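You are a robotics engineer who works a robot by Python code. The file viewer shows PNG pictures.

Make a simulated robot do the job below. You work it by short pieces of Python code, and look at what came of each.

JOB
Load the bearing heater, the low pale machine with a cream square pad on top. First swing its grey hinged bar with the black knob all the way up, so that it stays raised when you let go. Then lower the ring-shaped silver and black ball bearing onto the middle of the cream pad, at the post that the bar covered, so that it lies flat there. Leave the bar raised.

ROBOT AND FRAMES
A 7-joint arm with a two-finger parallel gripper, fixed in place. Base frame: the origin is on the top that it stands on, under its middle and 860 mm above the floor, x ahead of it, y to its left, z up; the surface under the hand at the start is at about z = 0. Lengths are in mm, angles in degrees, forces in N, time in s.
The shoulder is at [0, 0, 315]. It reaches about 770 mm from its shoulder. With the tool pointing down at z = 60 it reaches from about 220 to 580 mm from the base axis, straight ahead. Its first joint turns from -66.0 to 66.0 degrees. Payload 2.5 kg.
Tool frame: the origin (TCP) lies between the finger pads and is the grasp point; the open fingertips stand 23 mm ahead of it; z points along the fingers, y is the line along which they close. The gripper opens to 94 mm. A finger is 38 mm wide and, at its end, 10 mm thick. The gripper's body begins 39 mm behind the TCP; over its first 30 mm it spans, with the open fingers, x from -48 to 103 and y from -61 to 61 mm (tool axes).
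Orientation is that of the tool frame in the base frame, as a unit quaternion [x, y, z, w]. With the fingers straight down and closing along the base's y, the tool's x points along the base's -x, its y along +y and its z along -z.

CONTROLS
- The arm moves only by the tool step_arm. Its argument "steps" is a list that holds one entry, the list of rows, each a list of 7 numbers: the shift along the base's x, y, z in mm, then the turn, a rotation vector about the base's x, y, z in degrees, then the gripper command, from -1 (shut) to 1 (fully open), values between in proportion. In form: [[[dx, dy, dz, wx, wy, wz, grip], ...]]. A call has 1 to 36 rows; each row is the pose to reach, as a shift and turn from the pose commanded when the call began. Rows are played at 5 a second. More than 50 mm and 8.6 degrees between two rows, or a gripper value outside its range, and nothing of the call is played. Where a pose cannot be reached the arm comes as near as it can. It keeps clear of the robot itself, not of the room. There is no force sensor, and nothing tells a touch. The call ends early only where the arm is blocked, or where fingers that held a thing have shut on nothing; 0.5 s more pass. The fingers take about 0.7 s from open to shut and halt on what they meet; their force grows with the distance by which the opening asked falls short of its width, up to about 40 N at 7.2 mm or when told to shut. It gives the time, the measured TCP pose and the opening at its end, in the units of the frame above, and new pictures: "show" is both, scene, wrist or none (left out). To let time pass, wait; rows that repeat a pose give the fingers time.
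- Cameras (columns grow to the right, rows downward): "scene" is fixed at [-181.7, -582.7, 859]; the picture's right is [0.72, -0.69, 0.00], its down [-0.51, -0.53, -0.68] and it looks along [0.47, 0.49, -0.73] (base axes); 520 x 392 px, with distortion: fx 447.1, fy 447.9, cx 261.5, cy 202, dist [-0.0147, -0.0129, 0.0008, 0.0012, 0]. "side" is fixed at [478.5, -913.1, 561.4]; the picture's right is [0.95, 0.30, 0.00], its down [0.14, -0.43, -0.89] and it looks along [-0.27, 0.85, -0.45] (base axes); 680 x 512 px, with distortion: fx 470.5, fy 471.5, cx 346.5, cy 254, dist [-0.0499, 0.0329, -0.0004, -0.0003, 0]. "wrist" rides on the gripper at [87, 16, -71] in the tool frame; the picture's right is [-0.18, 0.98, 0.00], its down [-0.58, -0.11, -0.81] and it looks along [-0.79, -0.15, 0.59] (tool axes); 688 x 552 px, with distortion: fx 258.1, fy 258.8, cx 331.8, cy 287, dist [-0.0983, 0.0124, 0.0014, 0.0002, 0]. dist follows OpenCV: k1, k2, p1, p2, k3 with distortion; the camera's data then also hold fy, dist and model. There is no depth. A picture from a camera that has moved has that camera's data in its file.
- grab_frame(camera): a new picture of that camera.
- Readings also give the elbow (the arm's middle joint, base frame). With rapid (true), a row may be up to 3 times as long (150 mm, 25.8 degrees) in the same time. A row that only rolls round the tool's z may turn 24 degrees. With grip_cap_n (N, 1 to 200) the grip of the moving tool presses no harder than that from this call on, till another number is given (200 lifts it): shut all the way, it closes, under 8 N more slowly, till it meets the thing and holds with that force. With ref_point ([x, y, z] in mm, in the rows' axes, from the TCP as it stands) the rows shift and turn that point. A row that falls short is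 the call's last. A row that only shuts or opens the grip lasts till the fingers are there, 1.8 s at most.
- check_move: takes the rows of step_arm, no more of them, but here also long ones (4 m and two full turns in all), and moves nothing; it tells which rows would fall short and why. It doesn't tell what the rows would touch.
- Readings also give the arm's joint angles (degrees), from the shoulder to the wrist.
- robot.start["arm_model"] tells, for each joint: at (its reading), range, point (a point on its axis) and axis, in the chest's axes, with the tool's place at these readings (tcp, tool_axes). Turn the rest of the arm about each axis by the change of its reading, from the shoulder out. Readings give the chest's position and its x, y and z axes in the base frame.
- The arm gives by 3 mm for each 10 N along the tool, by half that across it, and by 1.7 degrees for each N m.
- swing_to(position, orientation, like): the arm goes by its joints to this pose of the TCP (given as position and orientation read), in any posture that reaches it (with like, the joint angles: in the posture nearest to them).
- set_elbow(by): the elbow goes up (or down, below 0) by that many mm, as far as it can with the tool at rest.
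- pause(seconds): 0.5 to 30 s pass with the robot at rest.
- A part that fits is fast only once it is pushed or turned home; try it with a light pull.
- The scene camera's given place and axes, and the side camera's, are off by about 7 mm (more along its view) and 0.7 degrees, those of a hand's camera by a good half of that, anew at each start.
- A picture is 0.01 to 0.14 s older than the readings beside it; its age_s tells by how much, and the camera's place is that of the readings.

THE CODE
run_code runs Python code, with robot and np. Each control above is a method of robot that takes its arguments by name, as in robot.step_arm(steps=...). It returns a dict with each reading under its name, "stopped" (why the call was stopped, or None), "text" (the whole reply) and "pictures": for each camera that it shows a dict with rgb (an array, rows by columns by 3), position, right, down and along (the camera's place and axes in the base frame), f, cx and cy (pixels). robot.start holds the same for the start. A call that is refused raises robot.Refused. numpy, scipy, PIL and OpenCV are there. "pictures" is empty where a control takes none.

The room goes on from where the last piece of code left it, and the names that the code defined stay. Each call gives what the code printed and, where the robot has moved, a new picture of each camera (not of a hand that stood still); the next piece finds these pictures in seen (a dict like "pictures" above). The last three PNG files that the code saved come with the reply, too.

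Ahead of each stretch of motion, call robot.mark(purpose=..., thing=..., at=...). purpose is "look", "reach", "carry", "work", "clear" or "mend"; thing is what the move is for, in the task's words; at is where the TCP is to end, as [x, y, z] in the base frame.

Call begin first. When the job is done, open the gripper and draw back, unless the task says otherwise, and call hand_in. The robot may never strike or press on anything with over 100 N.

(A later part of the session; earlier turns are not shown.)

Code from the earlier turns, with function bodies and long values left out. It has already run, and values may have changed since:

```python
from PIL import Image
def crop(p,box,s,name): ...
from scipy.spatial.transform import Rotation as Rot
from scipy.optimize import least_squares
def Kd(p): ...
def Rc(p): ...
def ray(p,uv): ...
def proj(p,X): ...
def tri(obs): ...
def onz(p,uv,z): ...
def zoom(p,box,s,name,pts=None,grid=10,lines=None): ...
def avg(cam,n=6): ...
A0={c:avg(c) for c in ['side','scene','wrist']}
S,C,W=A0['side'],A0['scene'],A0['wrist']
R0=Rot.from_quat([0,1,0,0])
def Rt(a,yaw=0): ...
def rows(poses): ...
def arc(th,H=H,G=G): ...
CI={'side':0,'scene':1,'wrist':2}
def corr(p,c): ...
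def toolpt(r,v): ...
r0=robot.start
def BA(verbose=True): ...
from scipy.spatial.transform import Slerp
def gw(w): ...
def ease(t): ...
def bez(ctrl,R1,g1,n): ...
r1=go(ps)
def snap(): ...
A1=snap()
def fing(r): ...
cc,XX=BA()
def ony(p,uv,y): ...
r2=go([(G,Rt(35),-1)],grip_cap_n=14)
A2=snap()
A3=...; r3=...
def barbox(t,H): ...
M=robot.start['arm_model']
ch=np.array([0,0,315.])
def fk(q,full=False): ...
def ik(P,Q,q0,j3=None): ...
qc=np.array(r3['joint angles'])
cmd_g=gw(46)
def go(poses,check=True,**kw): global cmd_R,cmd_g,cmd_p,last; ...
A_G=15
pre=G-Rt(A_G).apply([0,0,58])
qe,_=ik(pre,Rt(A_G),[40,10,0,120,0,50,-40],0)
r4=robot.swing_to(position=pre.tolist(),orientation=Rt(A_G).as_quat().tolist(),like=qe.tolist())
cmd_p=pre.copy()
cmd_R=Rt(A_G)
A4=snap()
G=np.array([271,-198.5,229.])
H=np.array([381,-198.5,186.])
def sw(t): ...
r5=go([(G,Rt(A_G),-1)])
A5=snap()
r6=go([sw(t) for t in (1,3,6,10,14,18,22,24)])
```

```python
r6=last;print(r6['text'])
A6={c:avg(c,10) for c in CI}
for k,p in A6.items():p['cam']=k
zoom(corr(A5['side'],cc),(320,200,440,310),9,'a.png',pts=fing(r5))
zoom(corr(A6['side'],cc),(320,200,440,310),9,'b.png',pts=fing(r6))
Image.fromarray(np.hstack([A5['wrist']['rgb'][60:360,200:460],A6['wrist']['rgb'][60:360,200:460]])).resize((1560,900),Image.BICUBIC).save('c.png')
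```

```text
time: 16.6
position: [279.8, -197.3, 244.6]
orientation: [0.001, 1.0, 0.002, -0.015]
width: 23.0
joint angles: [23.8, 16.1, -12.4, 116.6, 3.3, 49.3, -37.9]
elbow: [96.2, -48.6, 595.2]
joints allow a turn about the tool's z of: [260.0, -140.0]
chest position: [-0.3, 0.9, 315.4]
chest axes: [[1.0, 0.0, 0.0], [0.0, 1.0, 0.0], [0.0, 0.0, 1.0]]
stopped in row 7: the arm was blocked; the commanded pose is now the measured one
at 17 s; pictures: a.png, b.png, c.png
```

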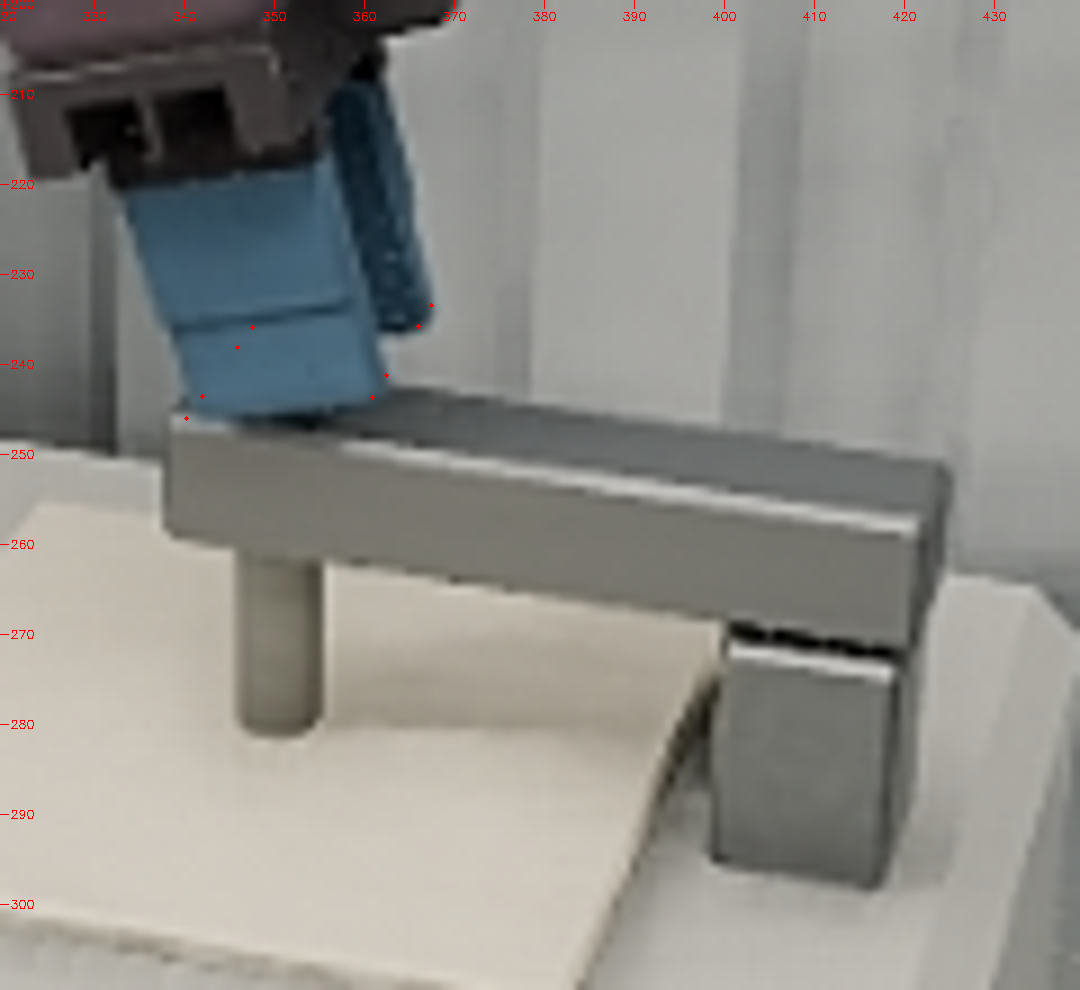

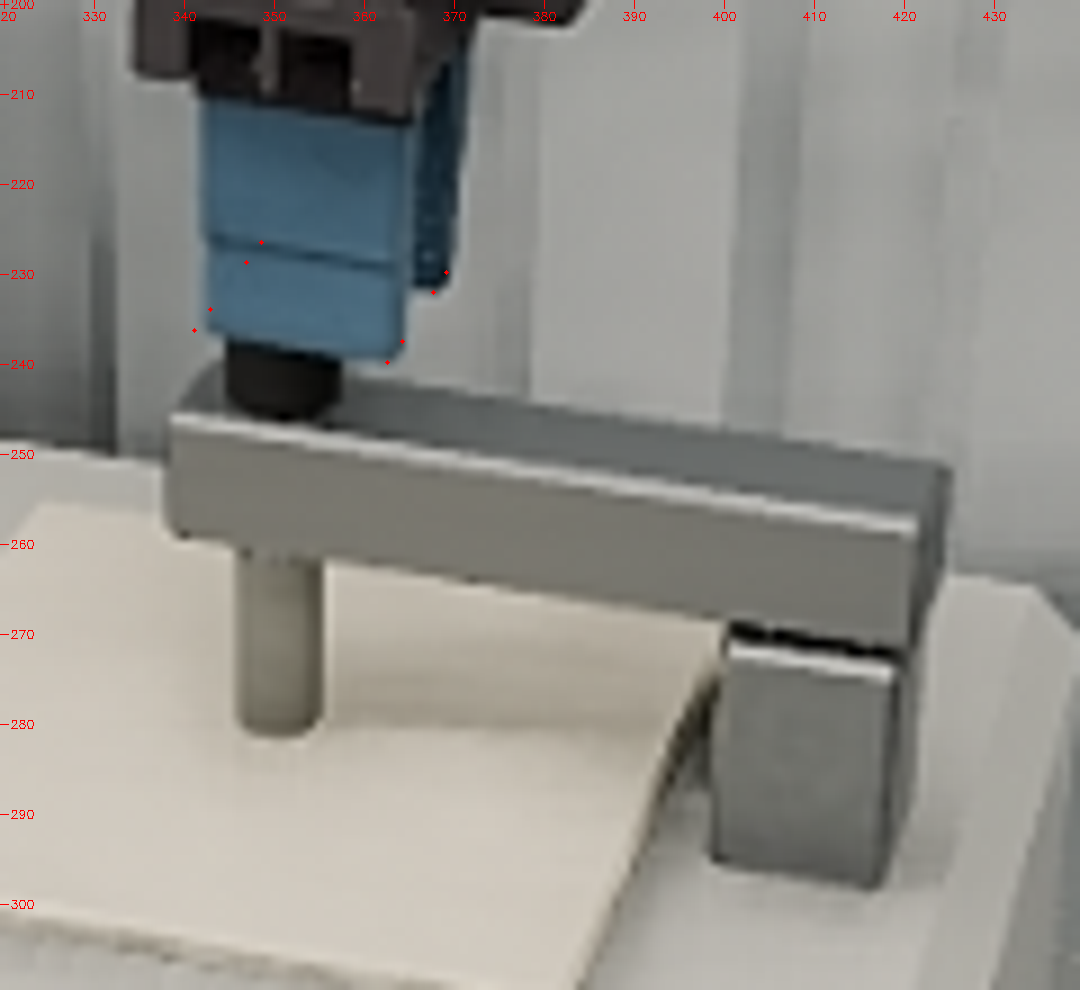

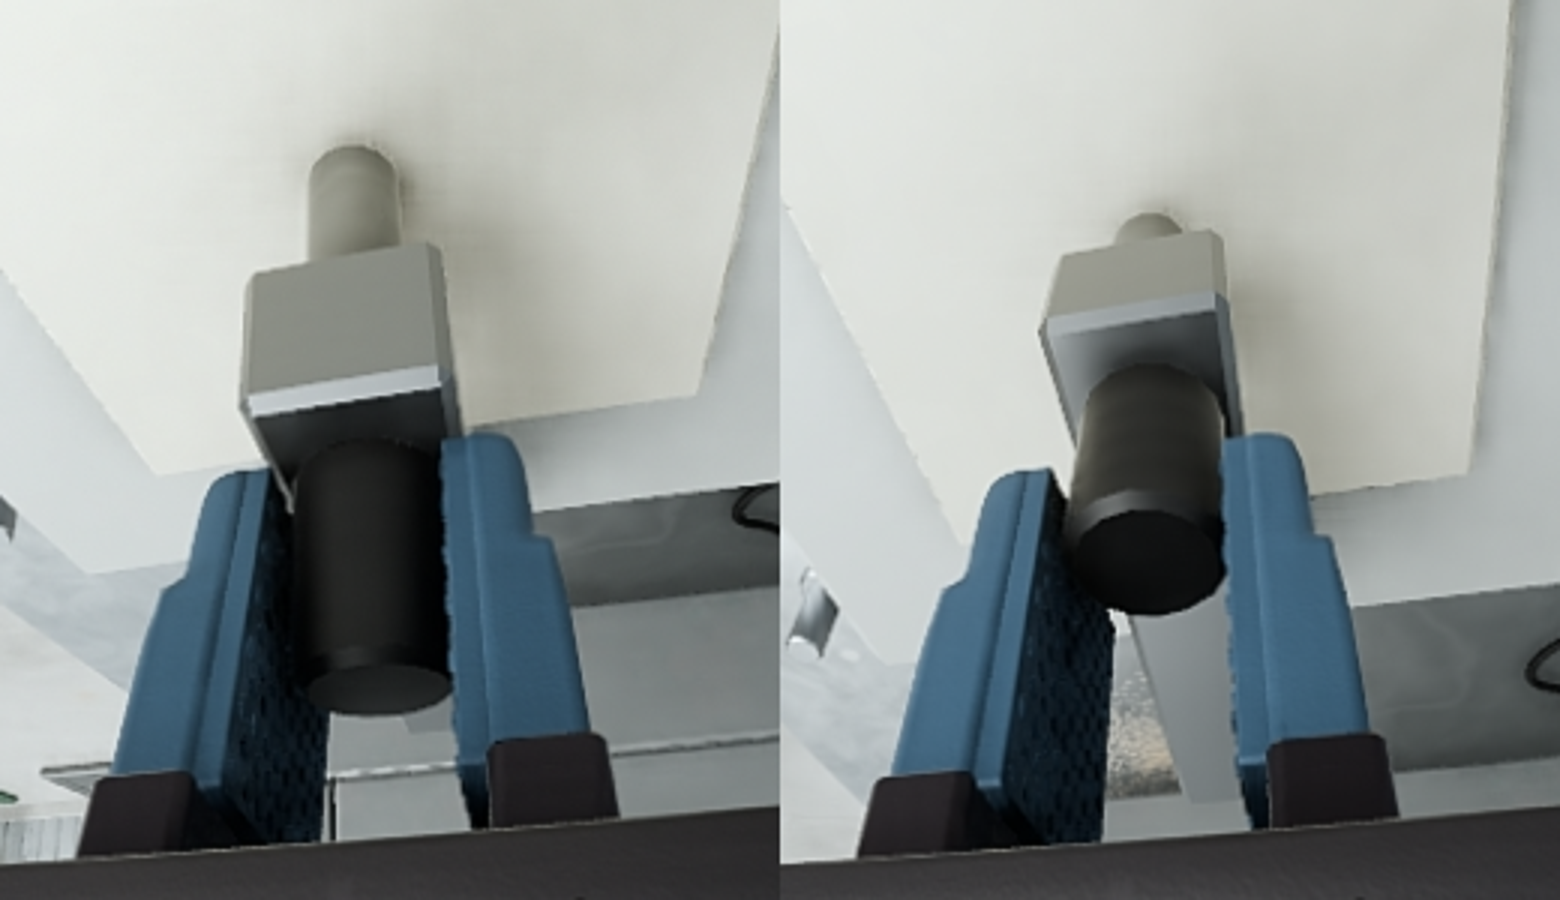

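```python
from scipy import ndimage as ndi
def gray(p): return p['rgb'].astype(float).mean(2)
def shift_est(a,b,box):
    x0,y0,x1,y1=box;yy,xx=np.mgrid[y0:y1,x0:x1];ga=gray(a)[y0:y1,x0:x1];gb=gray(b)
    f=lambda s:(ndi.map_coordinates(gb,[yy+s[1],xx+s[0]],order=3)*s[2]+s[3]-ga).ravel()
    return least_squares(f,[.01,.01,1,0],diff_step=None).x[:2].round(2)
for n,A in zip('123456',(A1,A2,A3,A4,A5,A6)):
    print(n,'bar end',shift_est(S,A['side'],(333,251,344,263)),'pillar',shift_est(S,A['side'],(402,280,424,302)),'tail',shift_est(S,A['side'],(412,246,429,268)),
      '| scene bar',shift_est(C,A['scene'],(277,212,287,224)),'pillar',shift_est(C,A['scene'],(318,204,332,216)))
ims=[]
for A in (A0,A3,A4,A6):
    ims.append(np.array(Image.fromarray(A['side']['rgb'][235:290,330:430]).resize((700,385),Image.BICUBIC)))
Image.fromarray(np.vstack([np.hstack(ims[:2]),np.hstack(ims[2:])])).save('a.png')
ims=[np.array(Image.fromarray(np.clip(128+4*(gray(A['side'])-gray(S))[215:305,320:440],0,255).astype(np.uint8)).resize((600,450),Image.BICUBIC)) for A in (A3,A4,A5,A6)]
Image.fromarray(np.vstack([np.hstack(ims[:2]),np.hstack(ims[2:])])).save('b.png')
q=dict(W);q['rgb']=(255*(W['rgb']/255.)**.6).astype(np.uint8)
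zoom(q,(120,150,190,222),14,'c.png')
```

```text
1 bar end [-0.02  0.02] pillar [ 0.01 -0.  ] tail [ 0.07 -0.02] | scene bar [-0.02 -0.08] pillar [-0. -0.]
2 bar end [-0.02  0.02] pillar [0. 0.] tail [ 0.04 -0.02] | scene bar [ 0.   -0.07] pillar [0. 0.]
3 bar end [-0.02 -0.06] pillar [0.01 0.01] tail [ 0.06 -0.01] | scene bar [-0.05 -0.16] pillar [0.   0.01]
4 bar end [-0.03  0.03] pillar [ 0.03 -0.  ] tail [ 0.06 -0.01] | scene bar [-0.02 -0.07] pillar [-0.    0.01]
5 bar end [ 0.09 -0.28] pillar [ 0.02 -0.01] tail [0.1  0.02] | scene bar [-0.59 -0.5 ] pillar [-0.   -0.01]
6 bar end [ 0.26 -0.44] pillar [ 0.05 -0.02] tail [0.1  0.05] | scene bar [-0.95 -0.88] pillar [-0.   -0.01]
at 17 s; pictures: a.png, b.png, c.png
```

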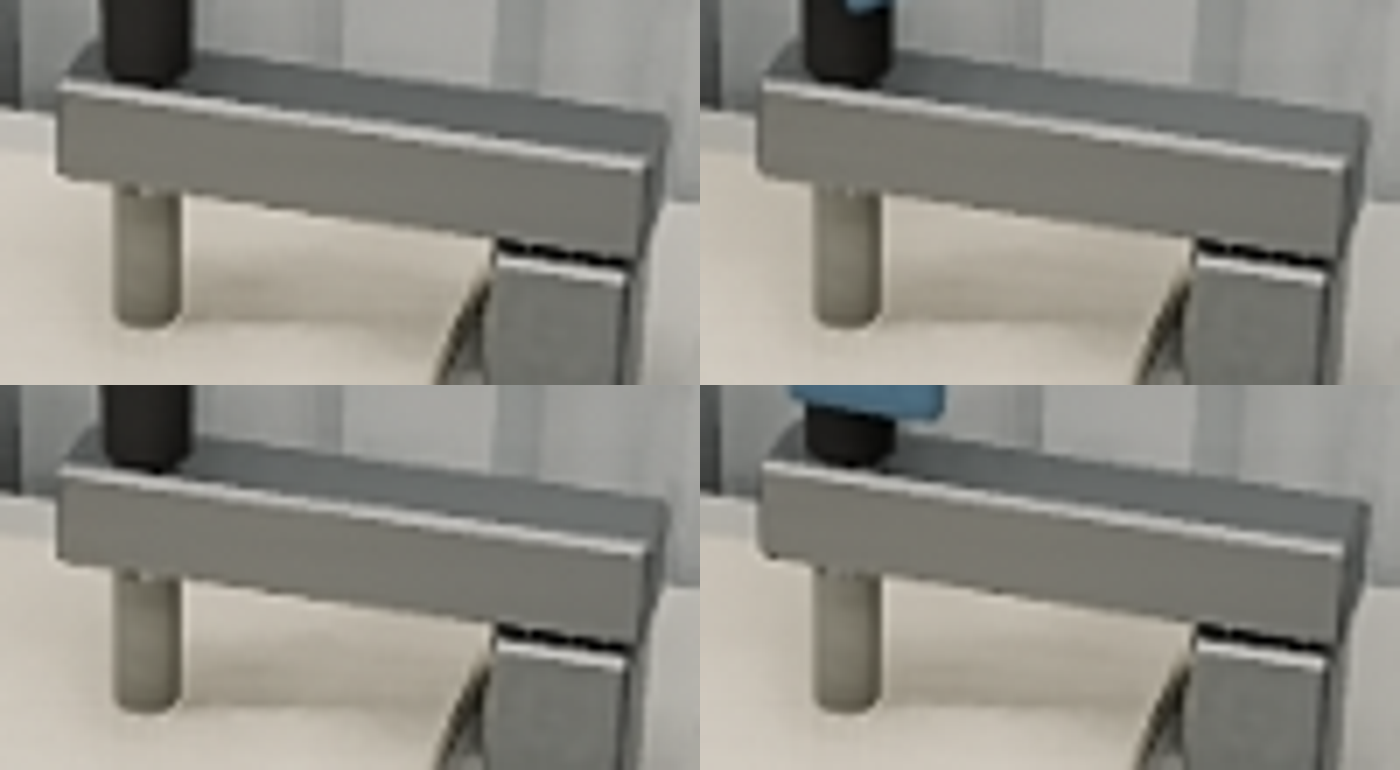

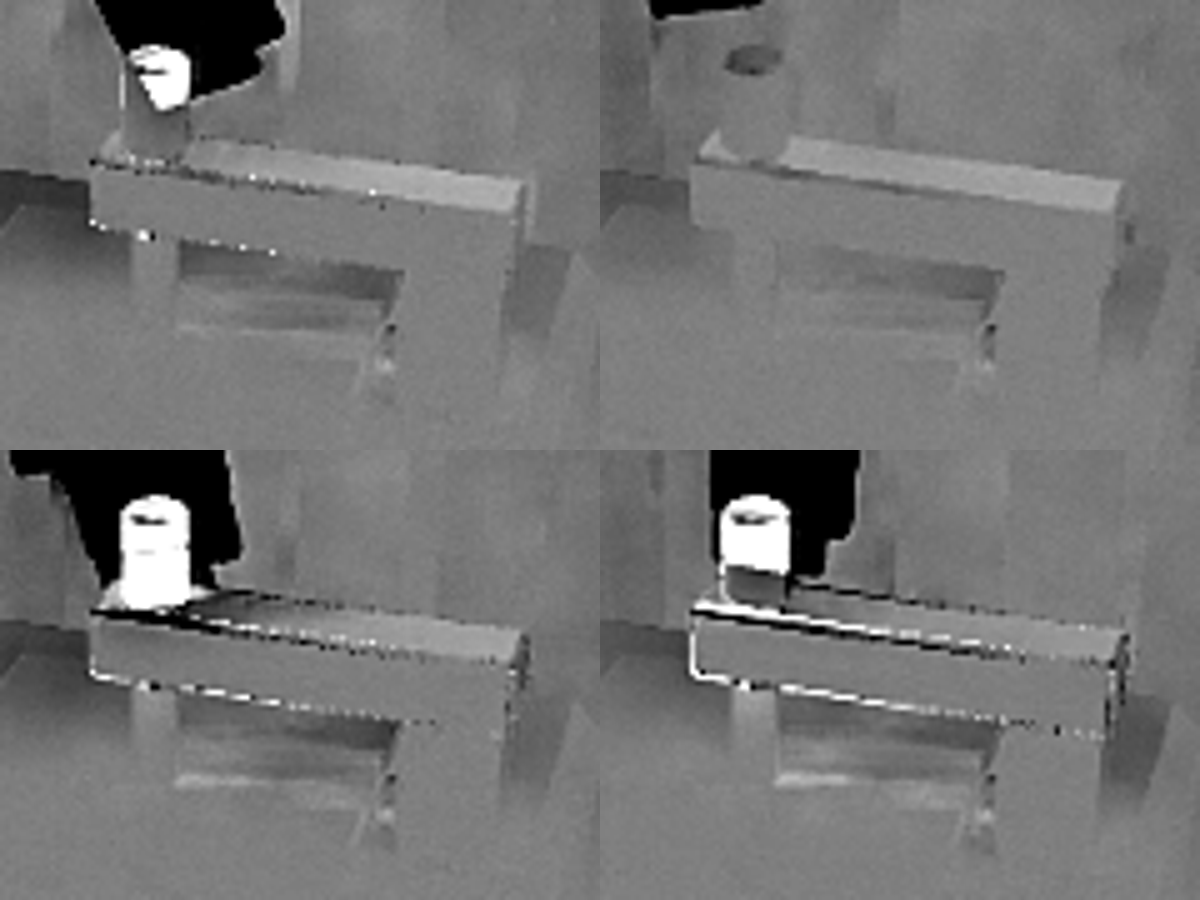

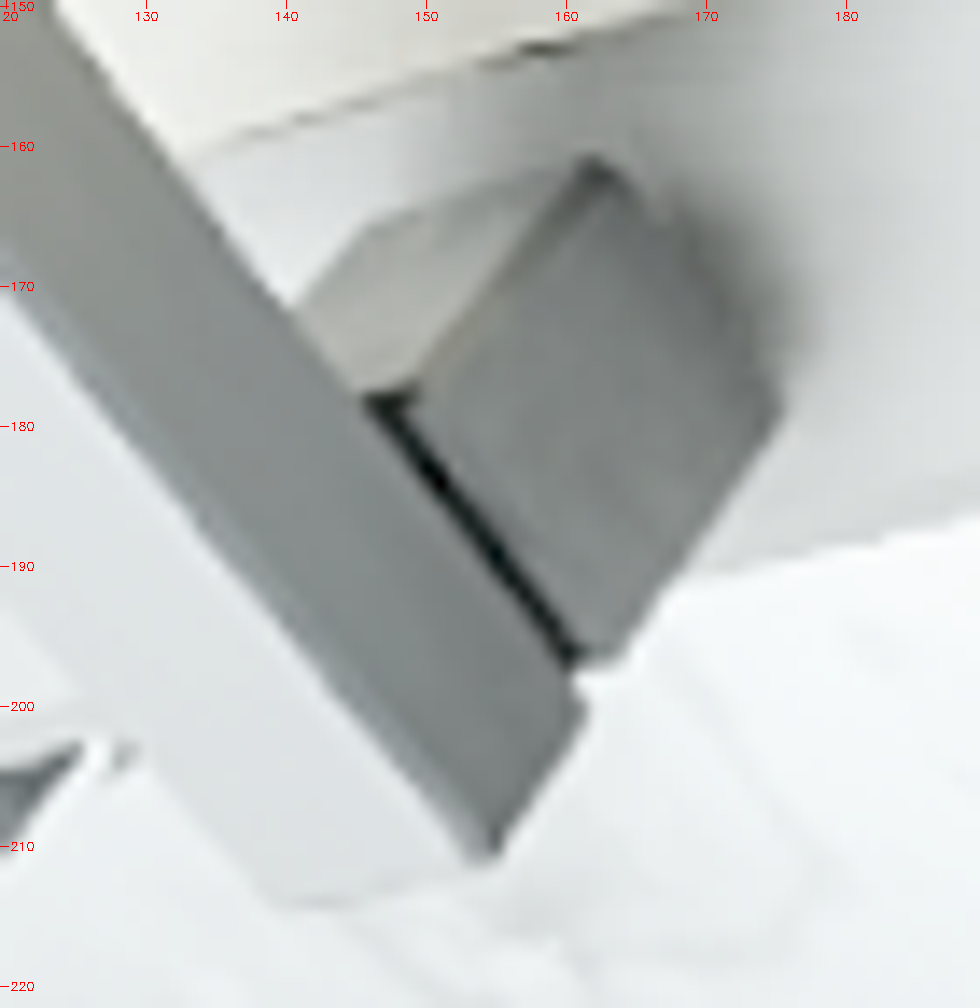

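```python
HV=np.array([381,-198.8,0.])
def Kn(t,z=233.5): return np.array([HV[0]-110*np.cos(np.radians(t)),HV[1]+110*np.sin(np.radians(t)),z])
def barbox2(t,Hh=np.array([381,-197.8,0])):
    R=Rot.from_euler('z',-t,degrees=True);f=lambda L:Hh+R.apply(np.array(L,float)-Hh)
    return [f([[251.6,-212,173],[399.3,-211.5,173],[399.3,-211.5,199],[251.6,-212,199],[251.6,-212,173]]),f([[251.6,-212,199],[251.6,-184,199],[399.3,-183.5,199],[399.3,-211.5,199]]),f([[271,-198.3,199],[271,-198.3,233.5]])]
cmd_g=-1
robot.mark(purpose='work',thing='grey hinged bar with the black knob',at=Kn(95).tolist())
p0=cmd_p.copy()
r7=go([(p0+[0,1.5,-.5],cmd_R,-1),(p0+[0,4.5,-1],cmd_R,-1),(p0+[0,7,-1.5],cmd_R,-1)],grip_cap_n=8)
A7=snap()
print(shift_est(S,A7['side'],(333,251,344,263)))
zoom(corr(A7['side'],cc),(320,200,440,310),9,'a.png',pts=fing(r7),lines=barbox2(4.8))
zoom(corr(A7['wrist'],cc),(230,90,420,300),5,'b.png',lines=barbox2(4.8))
```

```text
time: 17.5
position: [280.2, -191.9, 243.5]
orientation: [0.003, 1.0, 0.0, -0.016]
width: 23.3
joint angles: [22.9, 15.5, -12.3, 117.5, 3.0, 48.9, -36.5]
elbow: [93.7, -48.3, 597.1]

[ 1.15 -0.39]
at 18 s; pictures: scene, wrist, side, a.png, b.png
```

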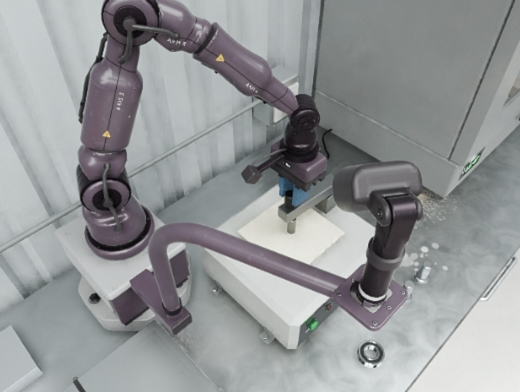

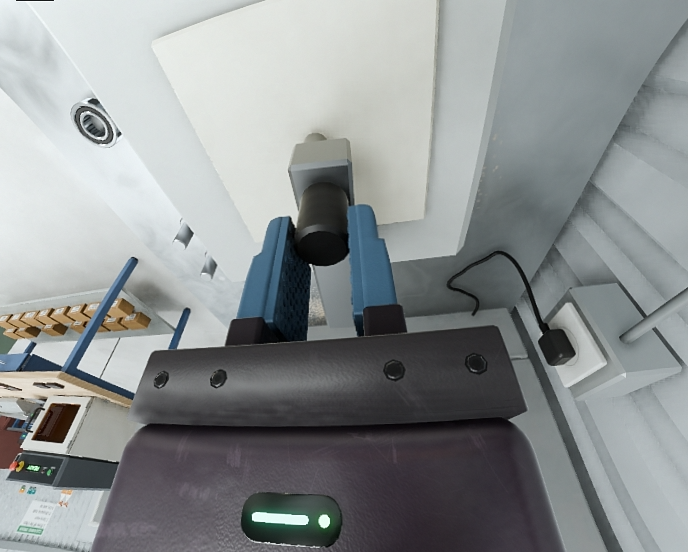

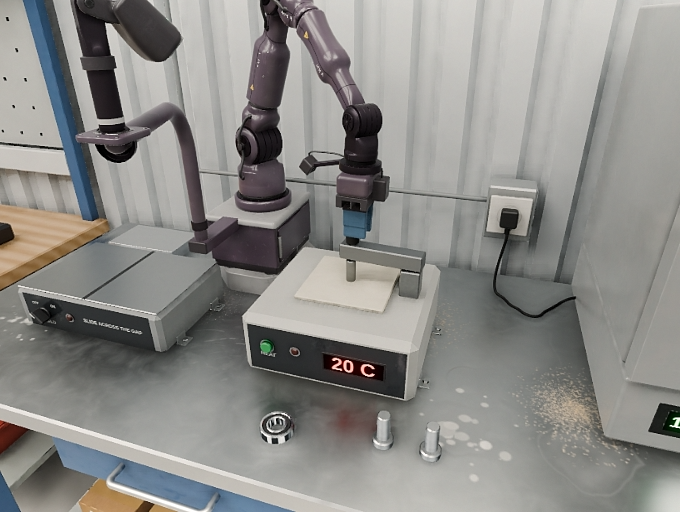

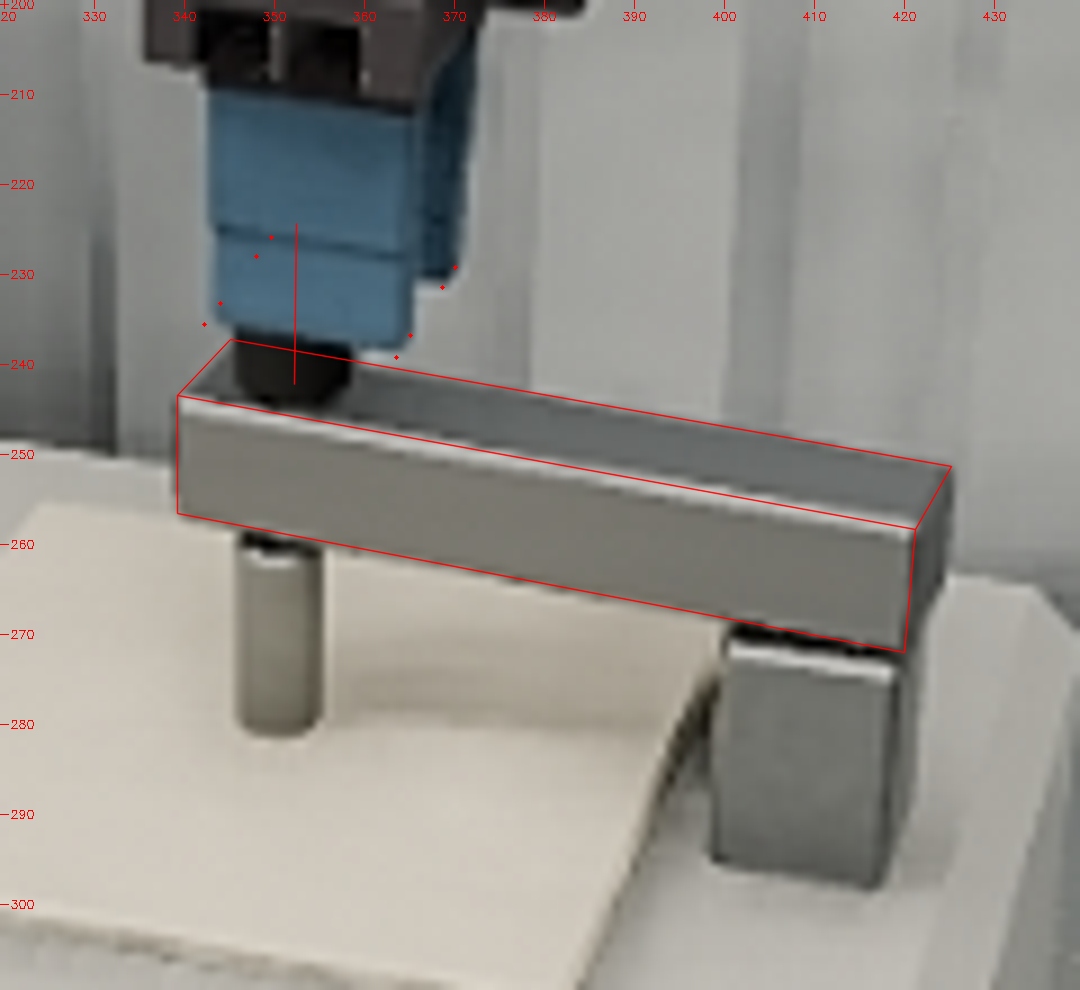

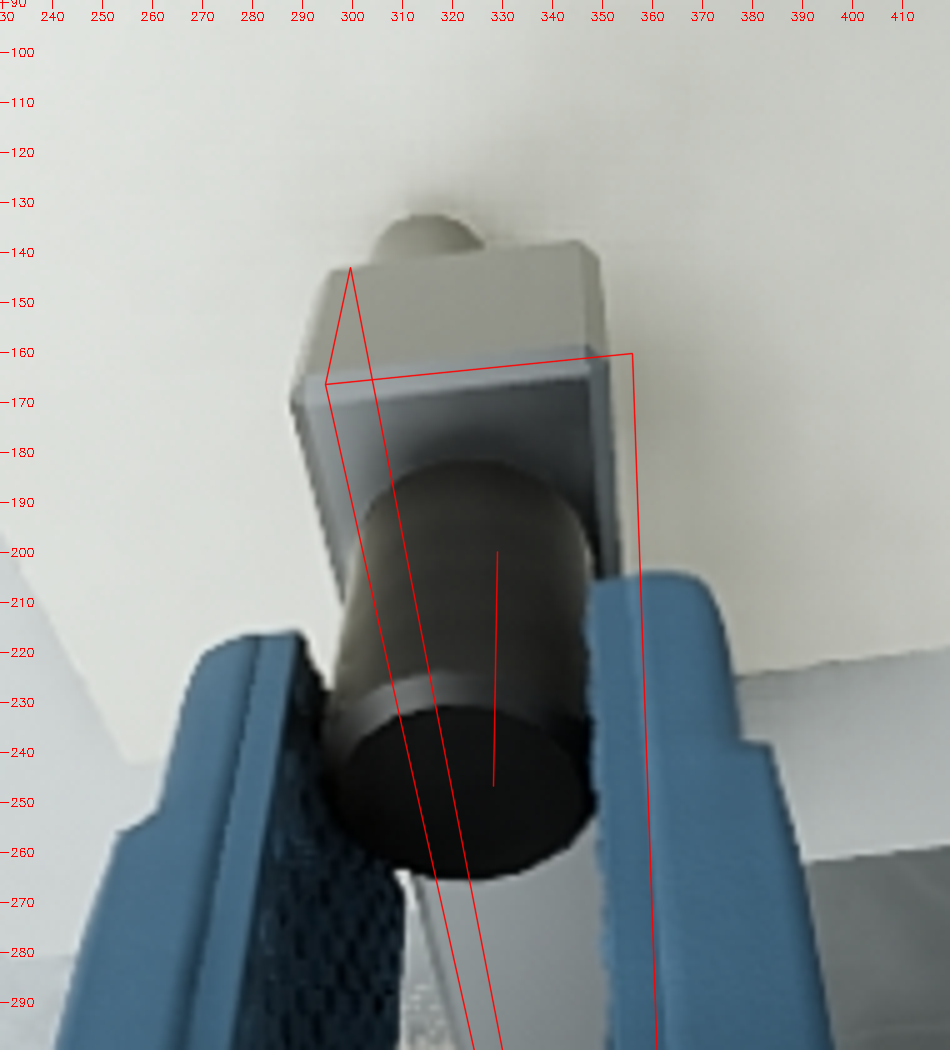

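```python
t0=4.4;off0=cmd_p-Kn(t0);print(off0)
sl=Slerp([0,1],Rot.concatenate([cmd_R,R0]))
ps=[]
for i in range(1,13):
    s=ease(i/12)*.7+.3*i/12;t=t0+(65-t0)*s
    ps.append((Kn(t)+off0*(1-s)+np.array([-4,0,0])*s,sl(min(s,1)),-1))
r8=go(ps)
A8=snap()
zoom(corr(A8['side'],cc),(320,180,450,310),8,'a.png',pts=fing(r8),lines=barbox2(65))
zoom(corr(A8['wrist'],cc),(80,40,440,360),3,'b.png',lines=barbox2(65),grid=20)
```

```text
[8.47580274 0.06090691 9.6       ]
time: 20.4
position: [331.1, -102.3, 234.1]
orientation: [0.001, 1.0, 0.0, -0.002]
width: 23.8
joint angles: [10.9, 16.9, -6.9, 117.3, 2.6, 46.2, -19.2]
elbow: [107.9, -25.3, 595.4]
at 20 s; pictures: scene, wrist, side, a.png, b.png
```

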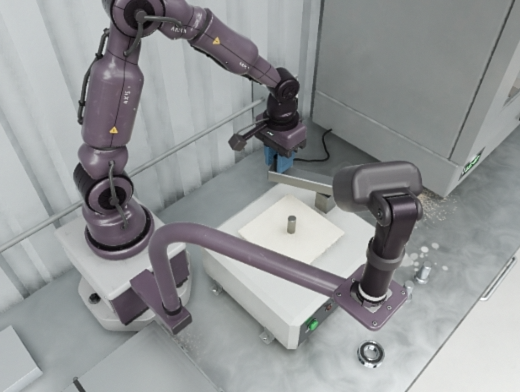

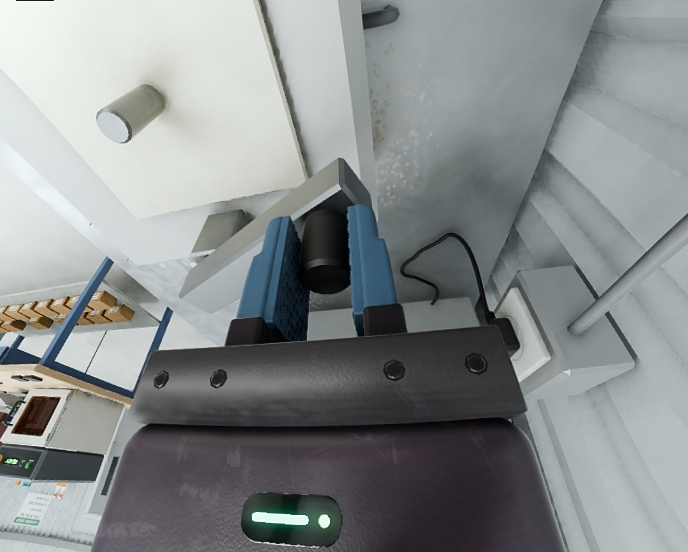

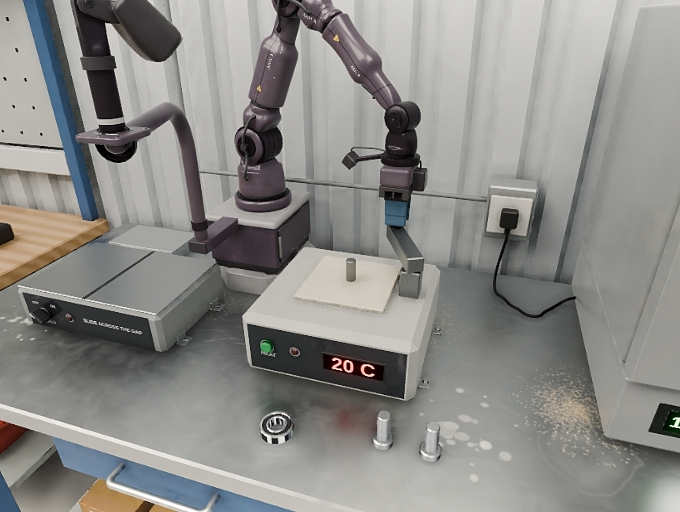

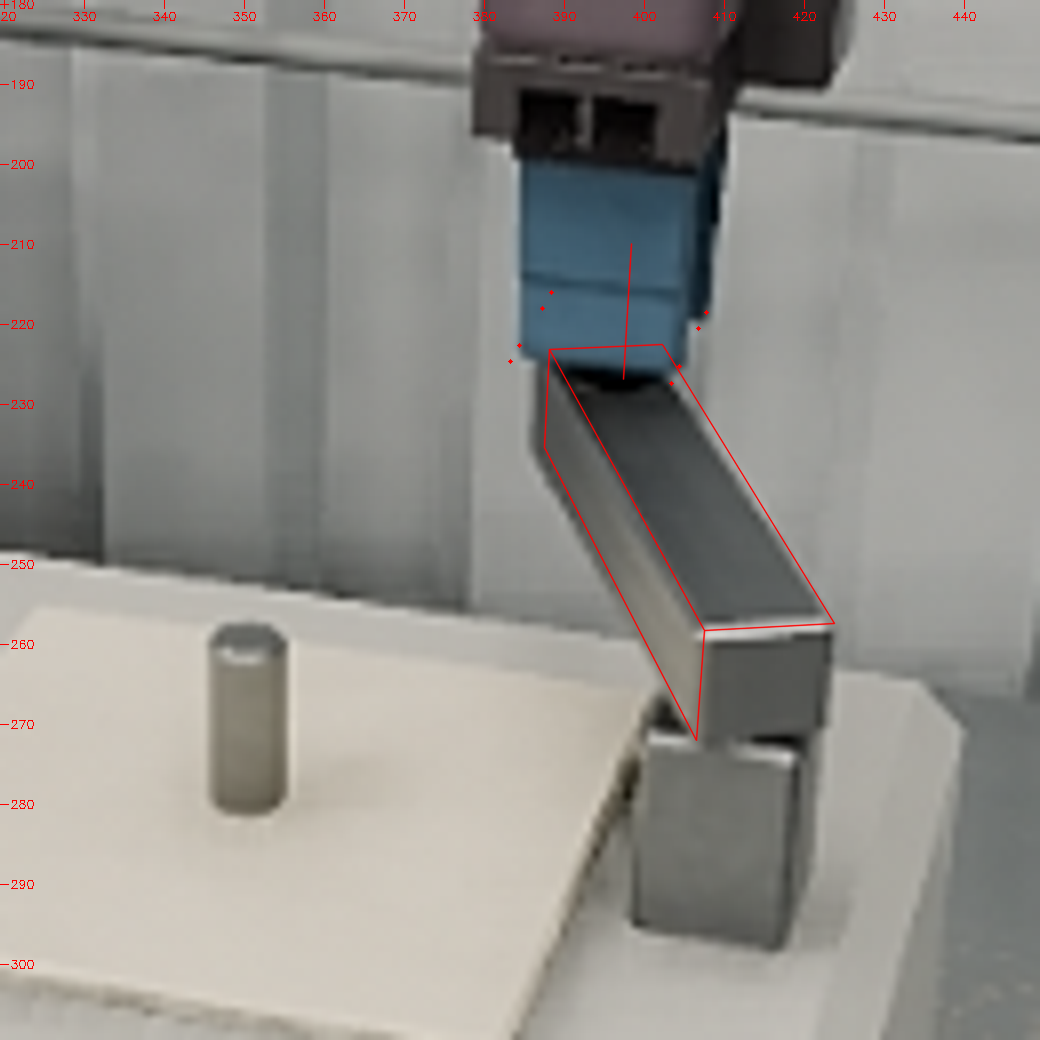

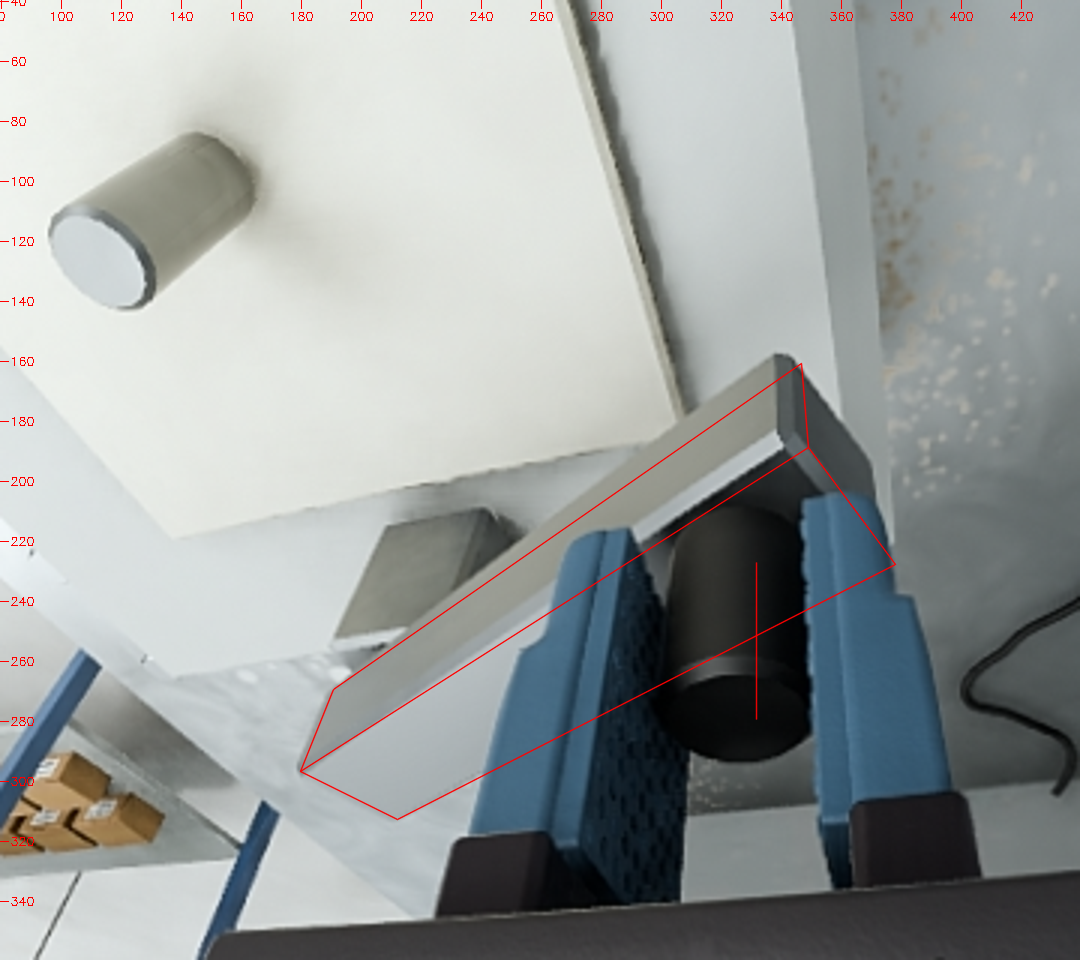

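```python
ps=[]
for i in range(1,8):
    s=ease(i/7)*.7+.3*i/7;t=65+(94-65)*s
    ps.append((Kn(t)+np.array([-4,0,0])*(1-s)+np.array([0,-.5,0])*s,Rt(0,-15*s),-1))
r9=go(ps)
A9=snap()
zoom(corr(A9['side'],cc),(350,180,480,310),8,'a.png',pts=fing(r9),lines=barbox2(92))
zoom(corr(A9['wrist'],cc),(80,40,440,360),3,'b.png',lines=barbox2(92),grid=20)
```

```text
time: 22.2
position: [386.0, -92.1, 231.4]
orientation: [0.131, 0.991, 0.001, -0.005]
width: 24.0
joint angles: [6.5, 25.2, -8.5, 105.3, 4.7, 50.5, -2.0]
elbow: [153.5, -22.6, 574.5]
at 22 s; pictures: scene, wrist, side, a.png, b.png
```

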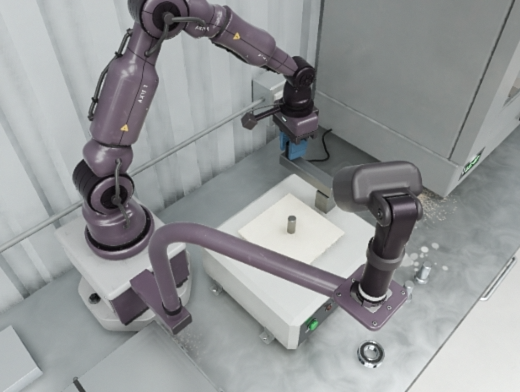

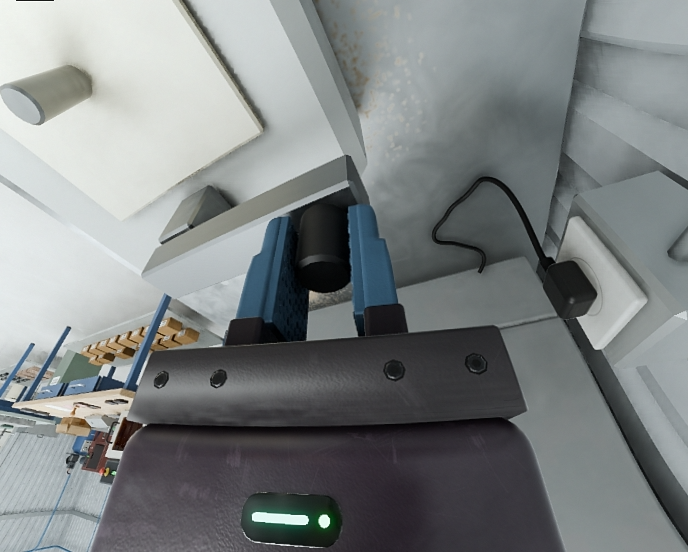

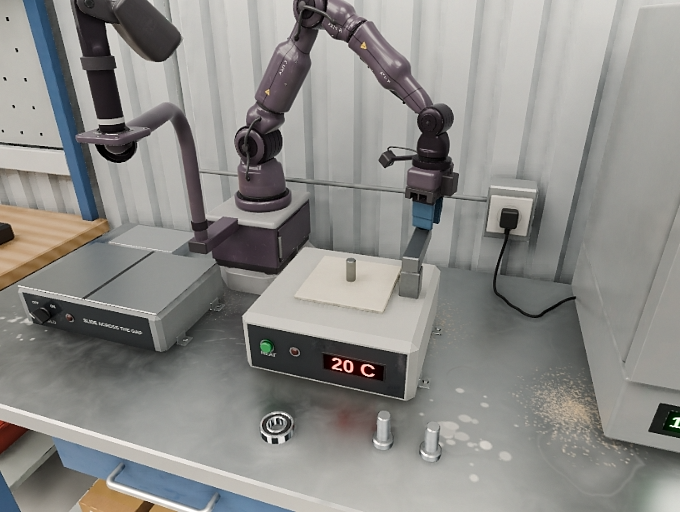

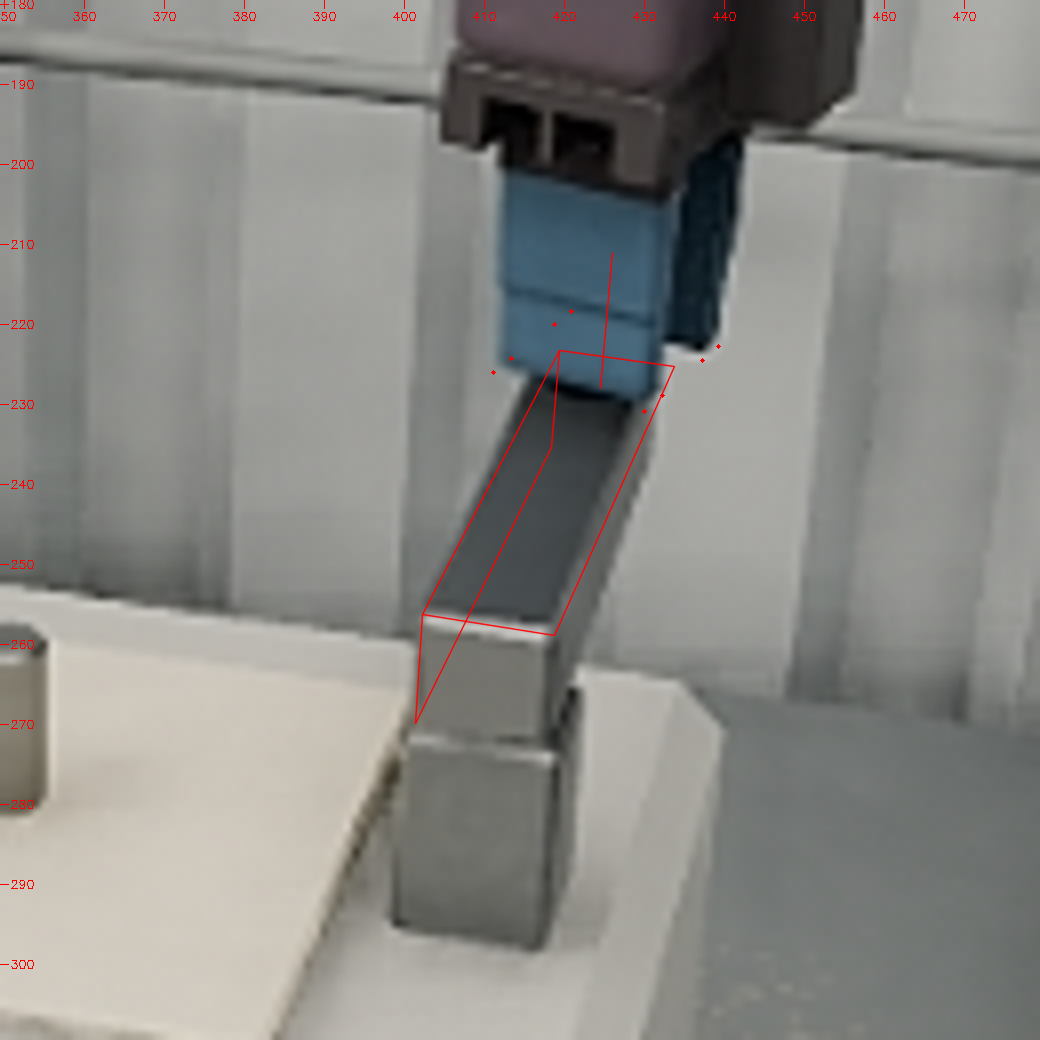

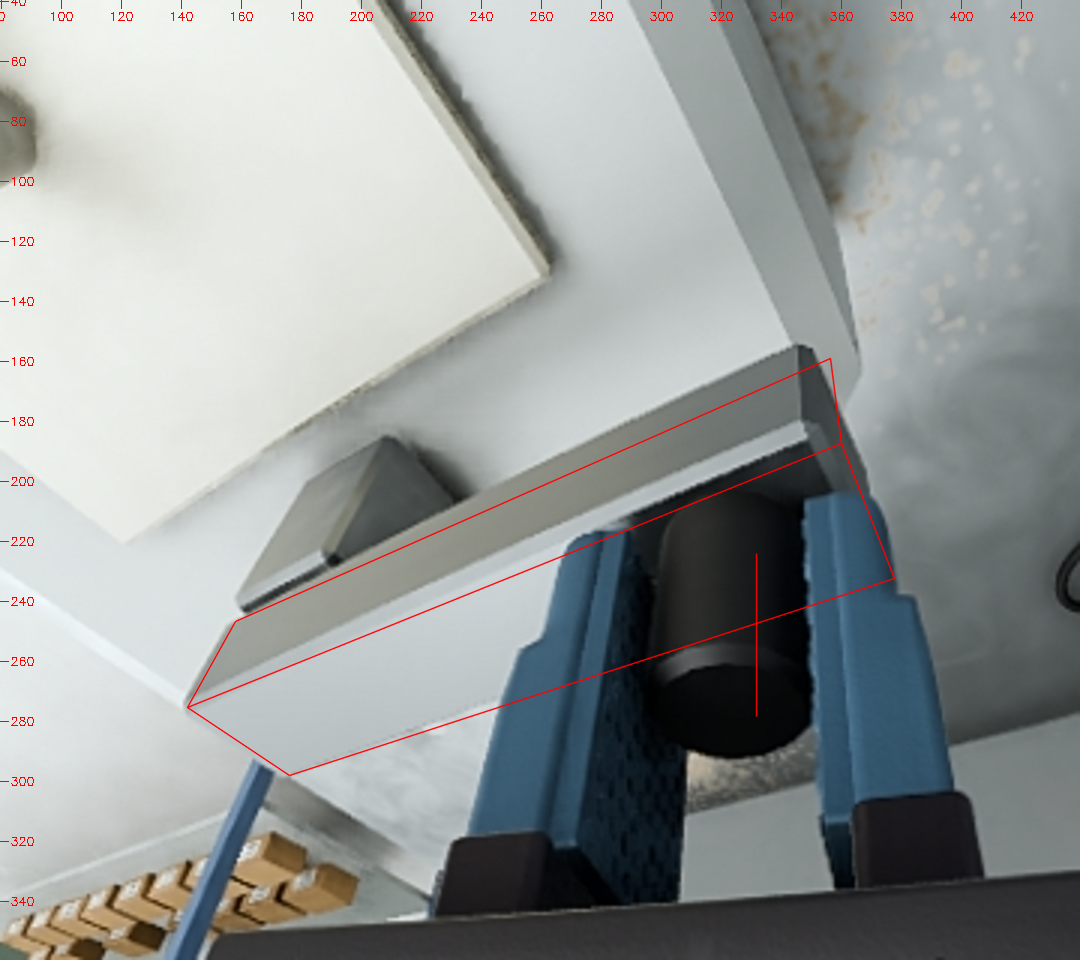

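```python
p9=cmd_p.copy();R9=cmd_R
def more(d,p=p9,R=R9):
    Q=Rot.from_euler('z',-d,degrees=True);return (HV+Q.apply(p-HV),Q*R,-1)
r10=go([more(1.2),more(3.5),more(5)])
A10=snap()
print(shift_est(A9['side'],A10['side'],(405,236,430,252)))
zoom(corr(A10['side'],cc),(350,180,480,310),8,'a.png',pts=fing(r10),lines=barbox2(92))
zoom(corr(A10['wrist'],cc),(80,40,440,360),3,'b.png',lines=barbox2(92),grid=20)
print(cmd_p)
```

```text
time: 23.1
position: [393.4, -95.5, 230.9]
orientation: [0.172, 0.985, -0.001, -0.005]
width: 23.8
joint angles: [6.0, 26.7, -9.4, 103.0, 5.3, 51.4, 2.1]
elbow: [154.0, -20.5, 570.9]

[0.06 0.03]
[398.16421328 -90.65237988 233.5       ]
at 23 s; pictures: scene, wrist, side, a.png, b.png
```

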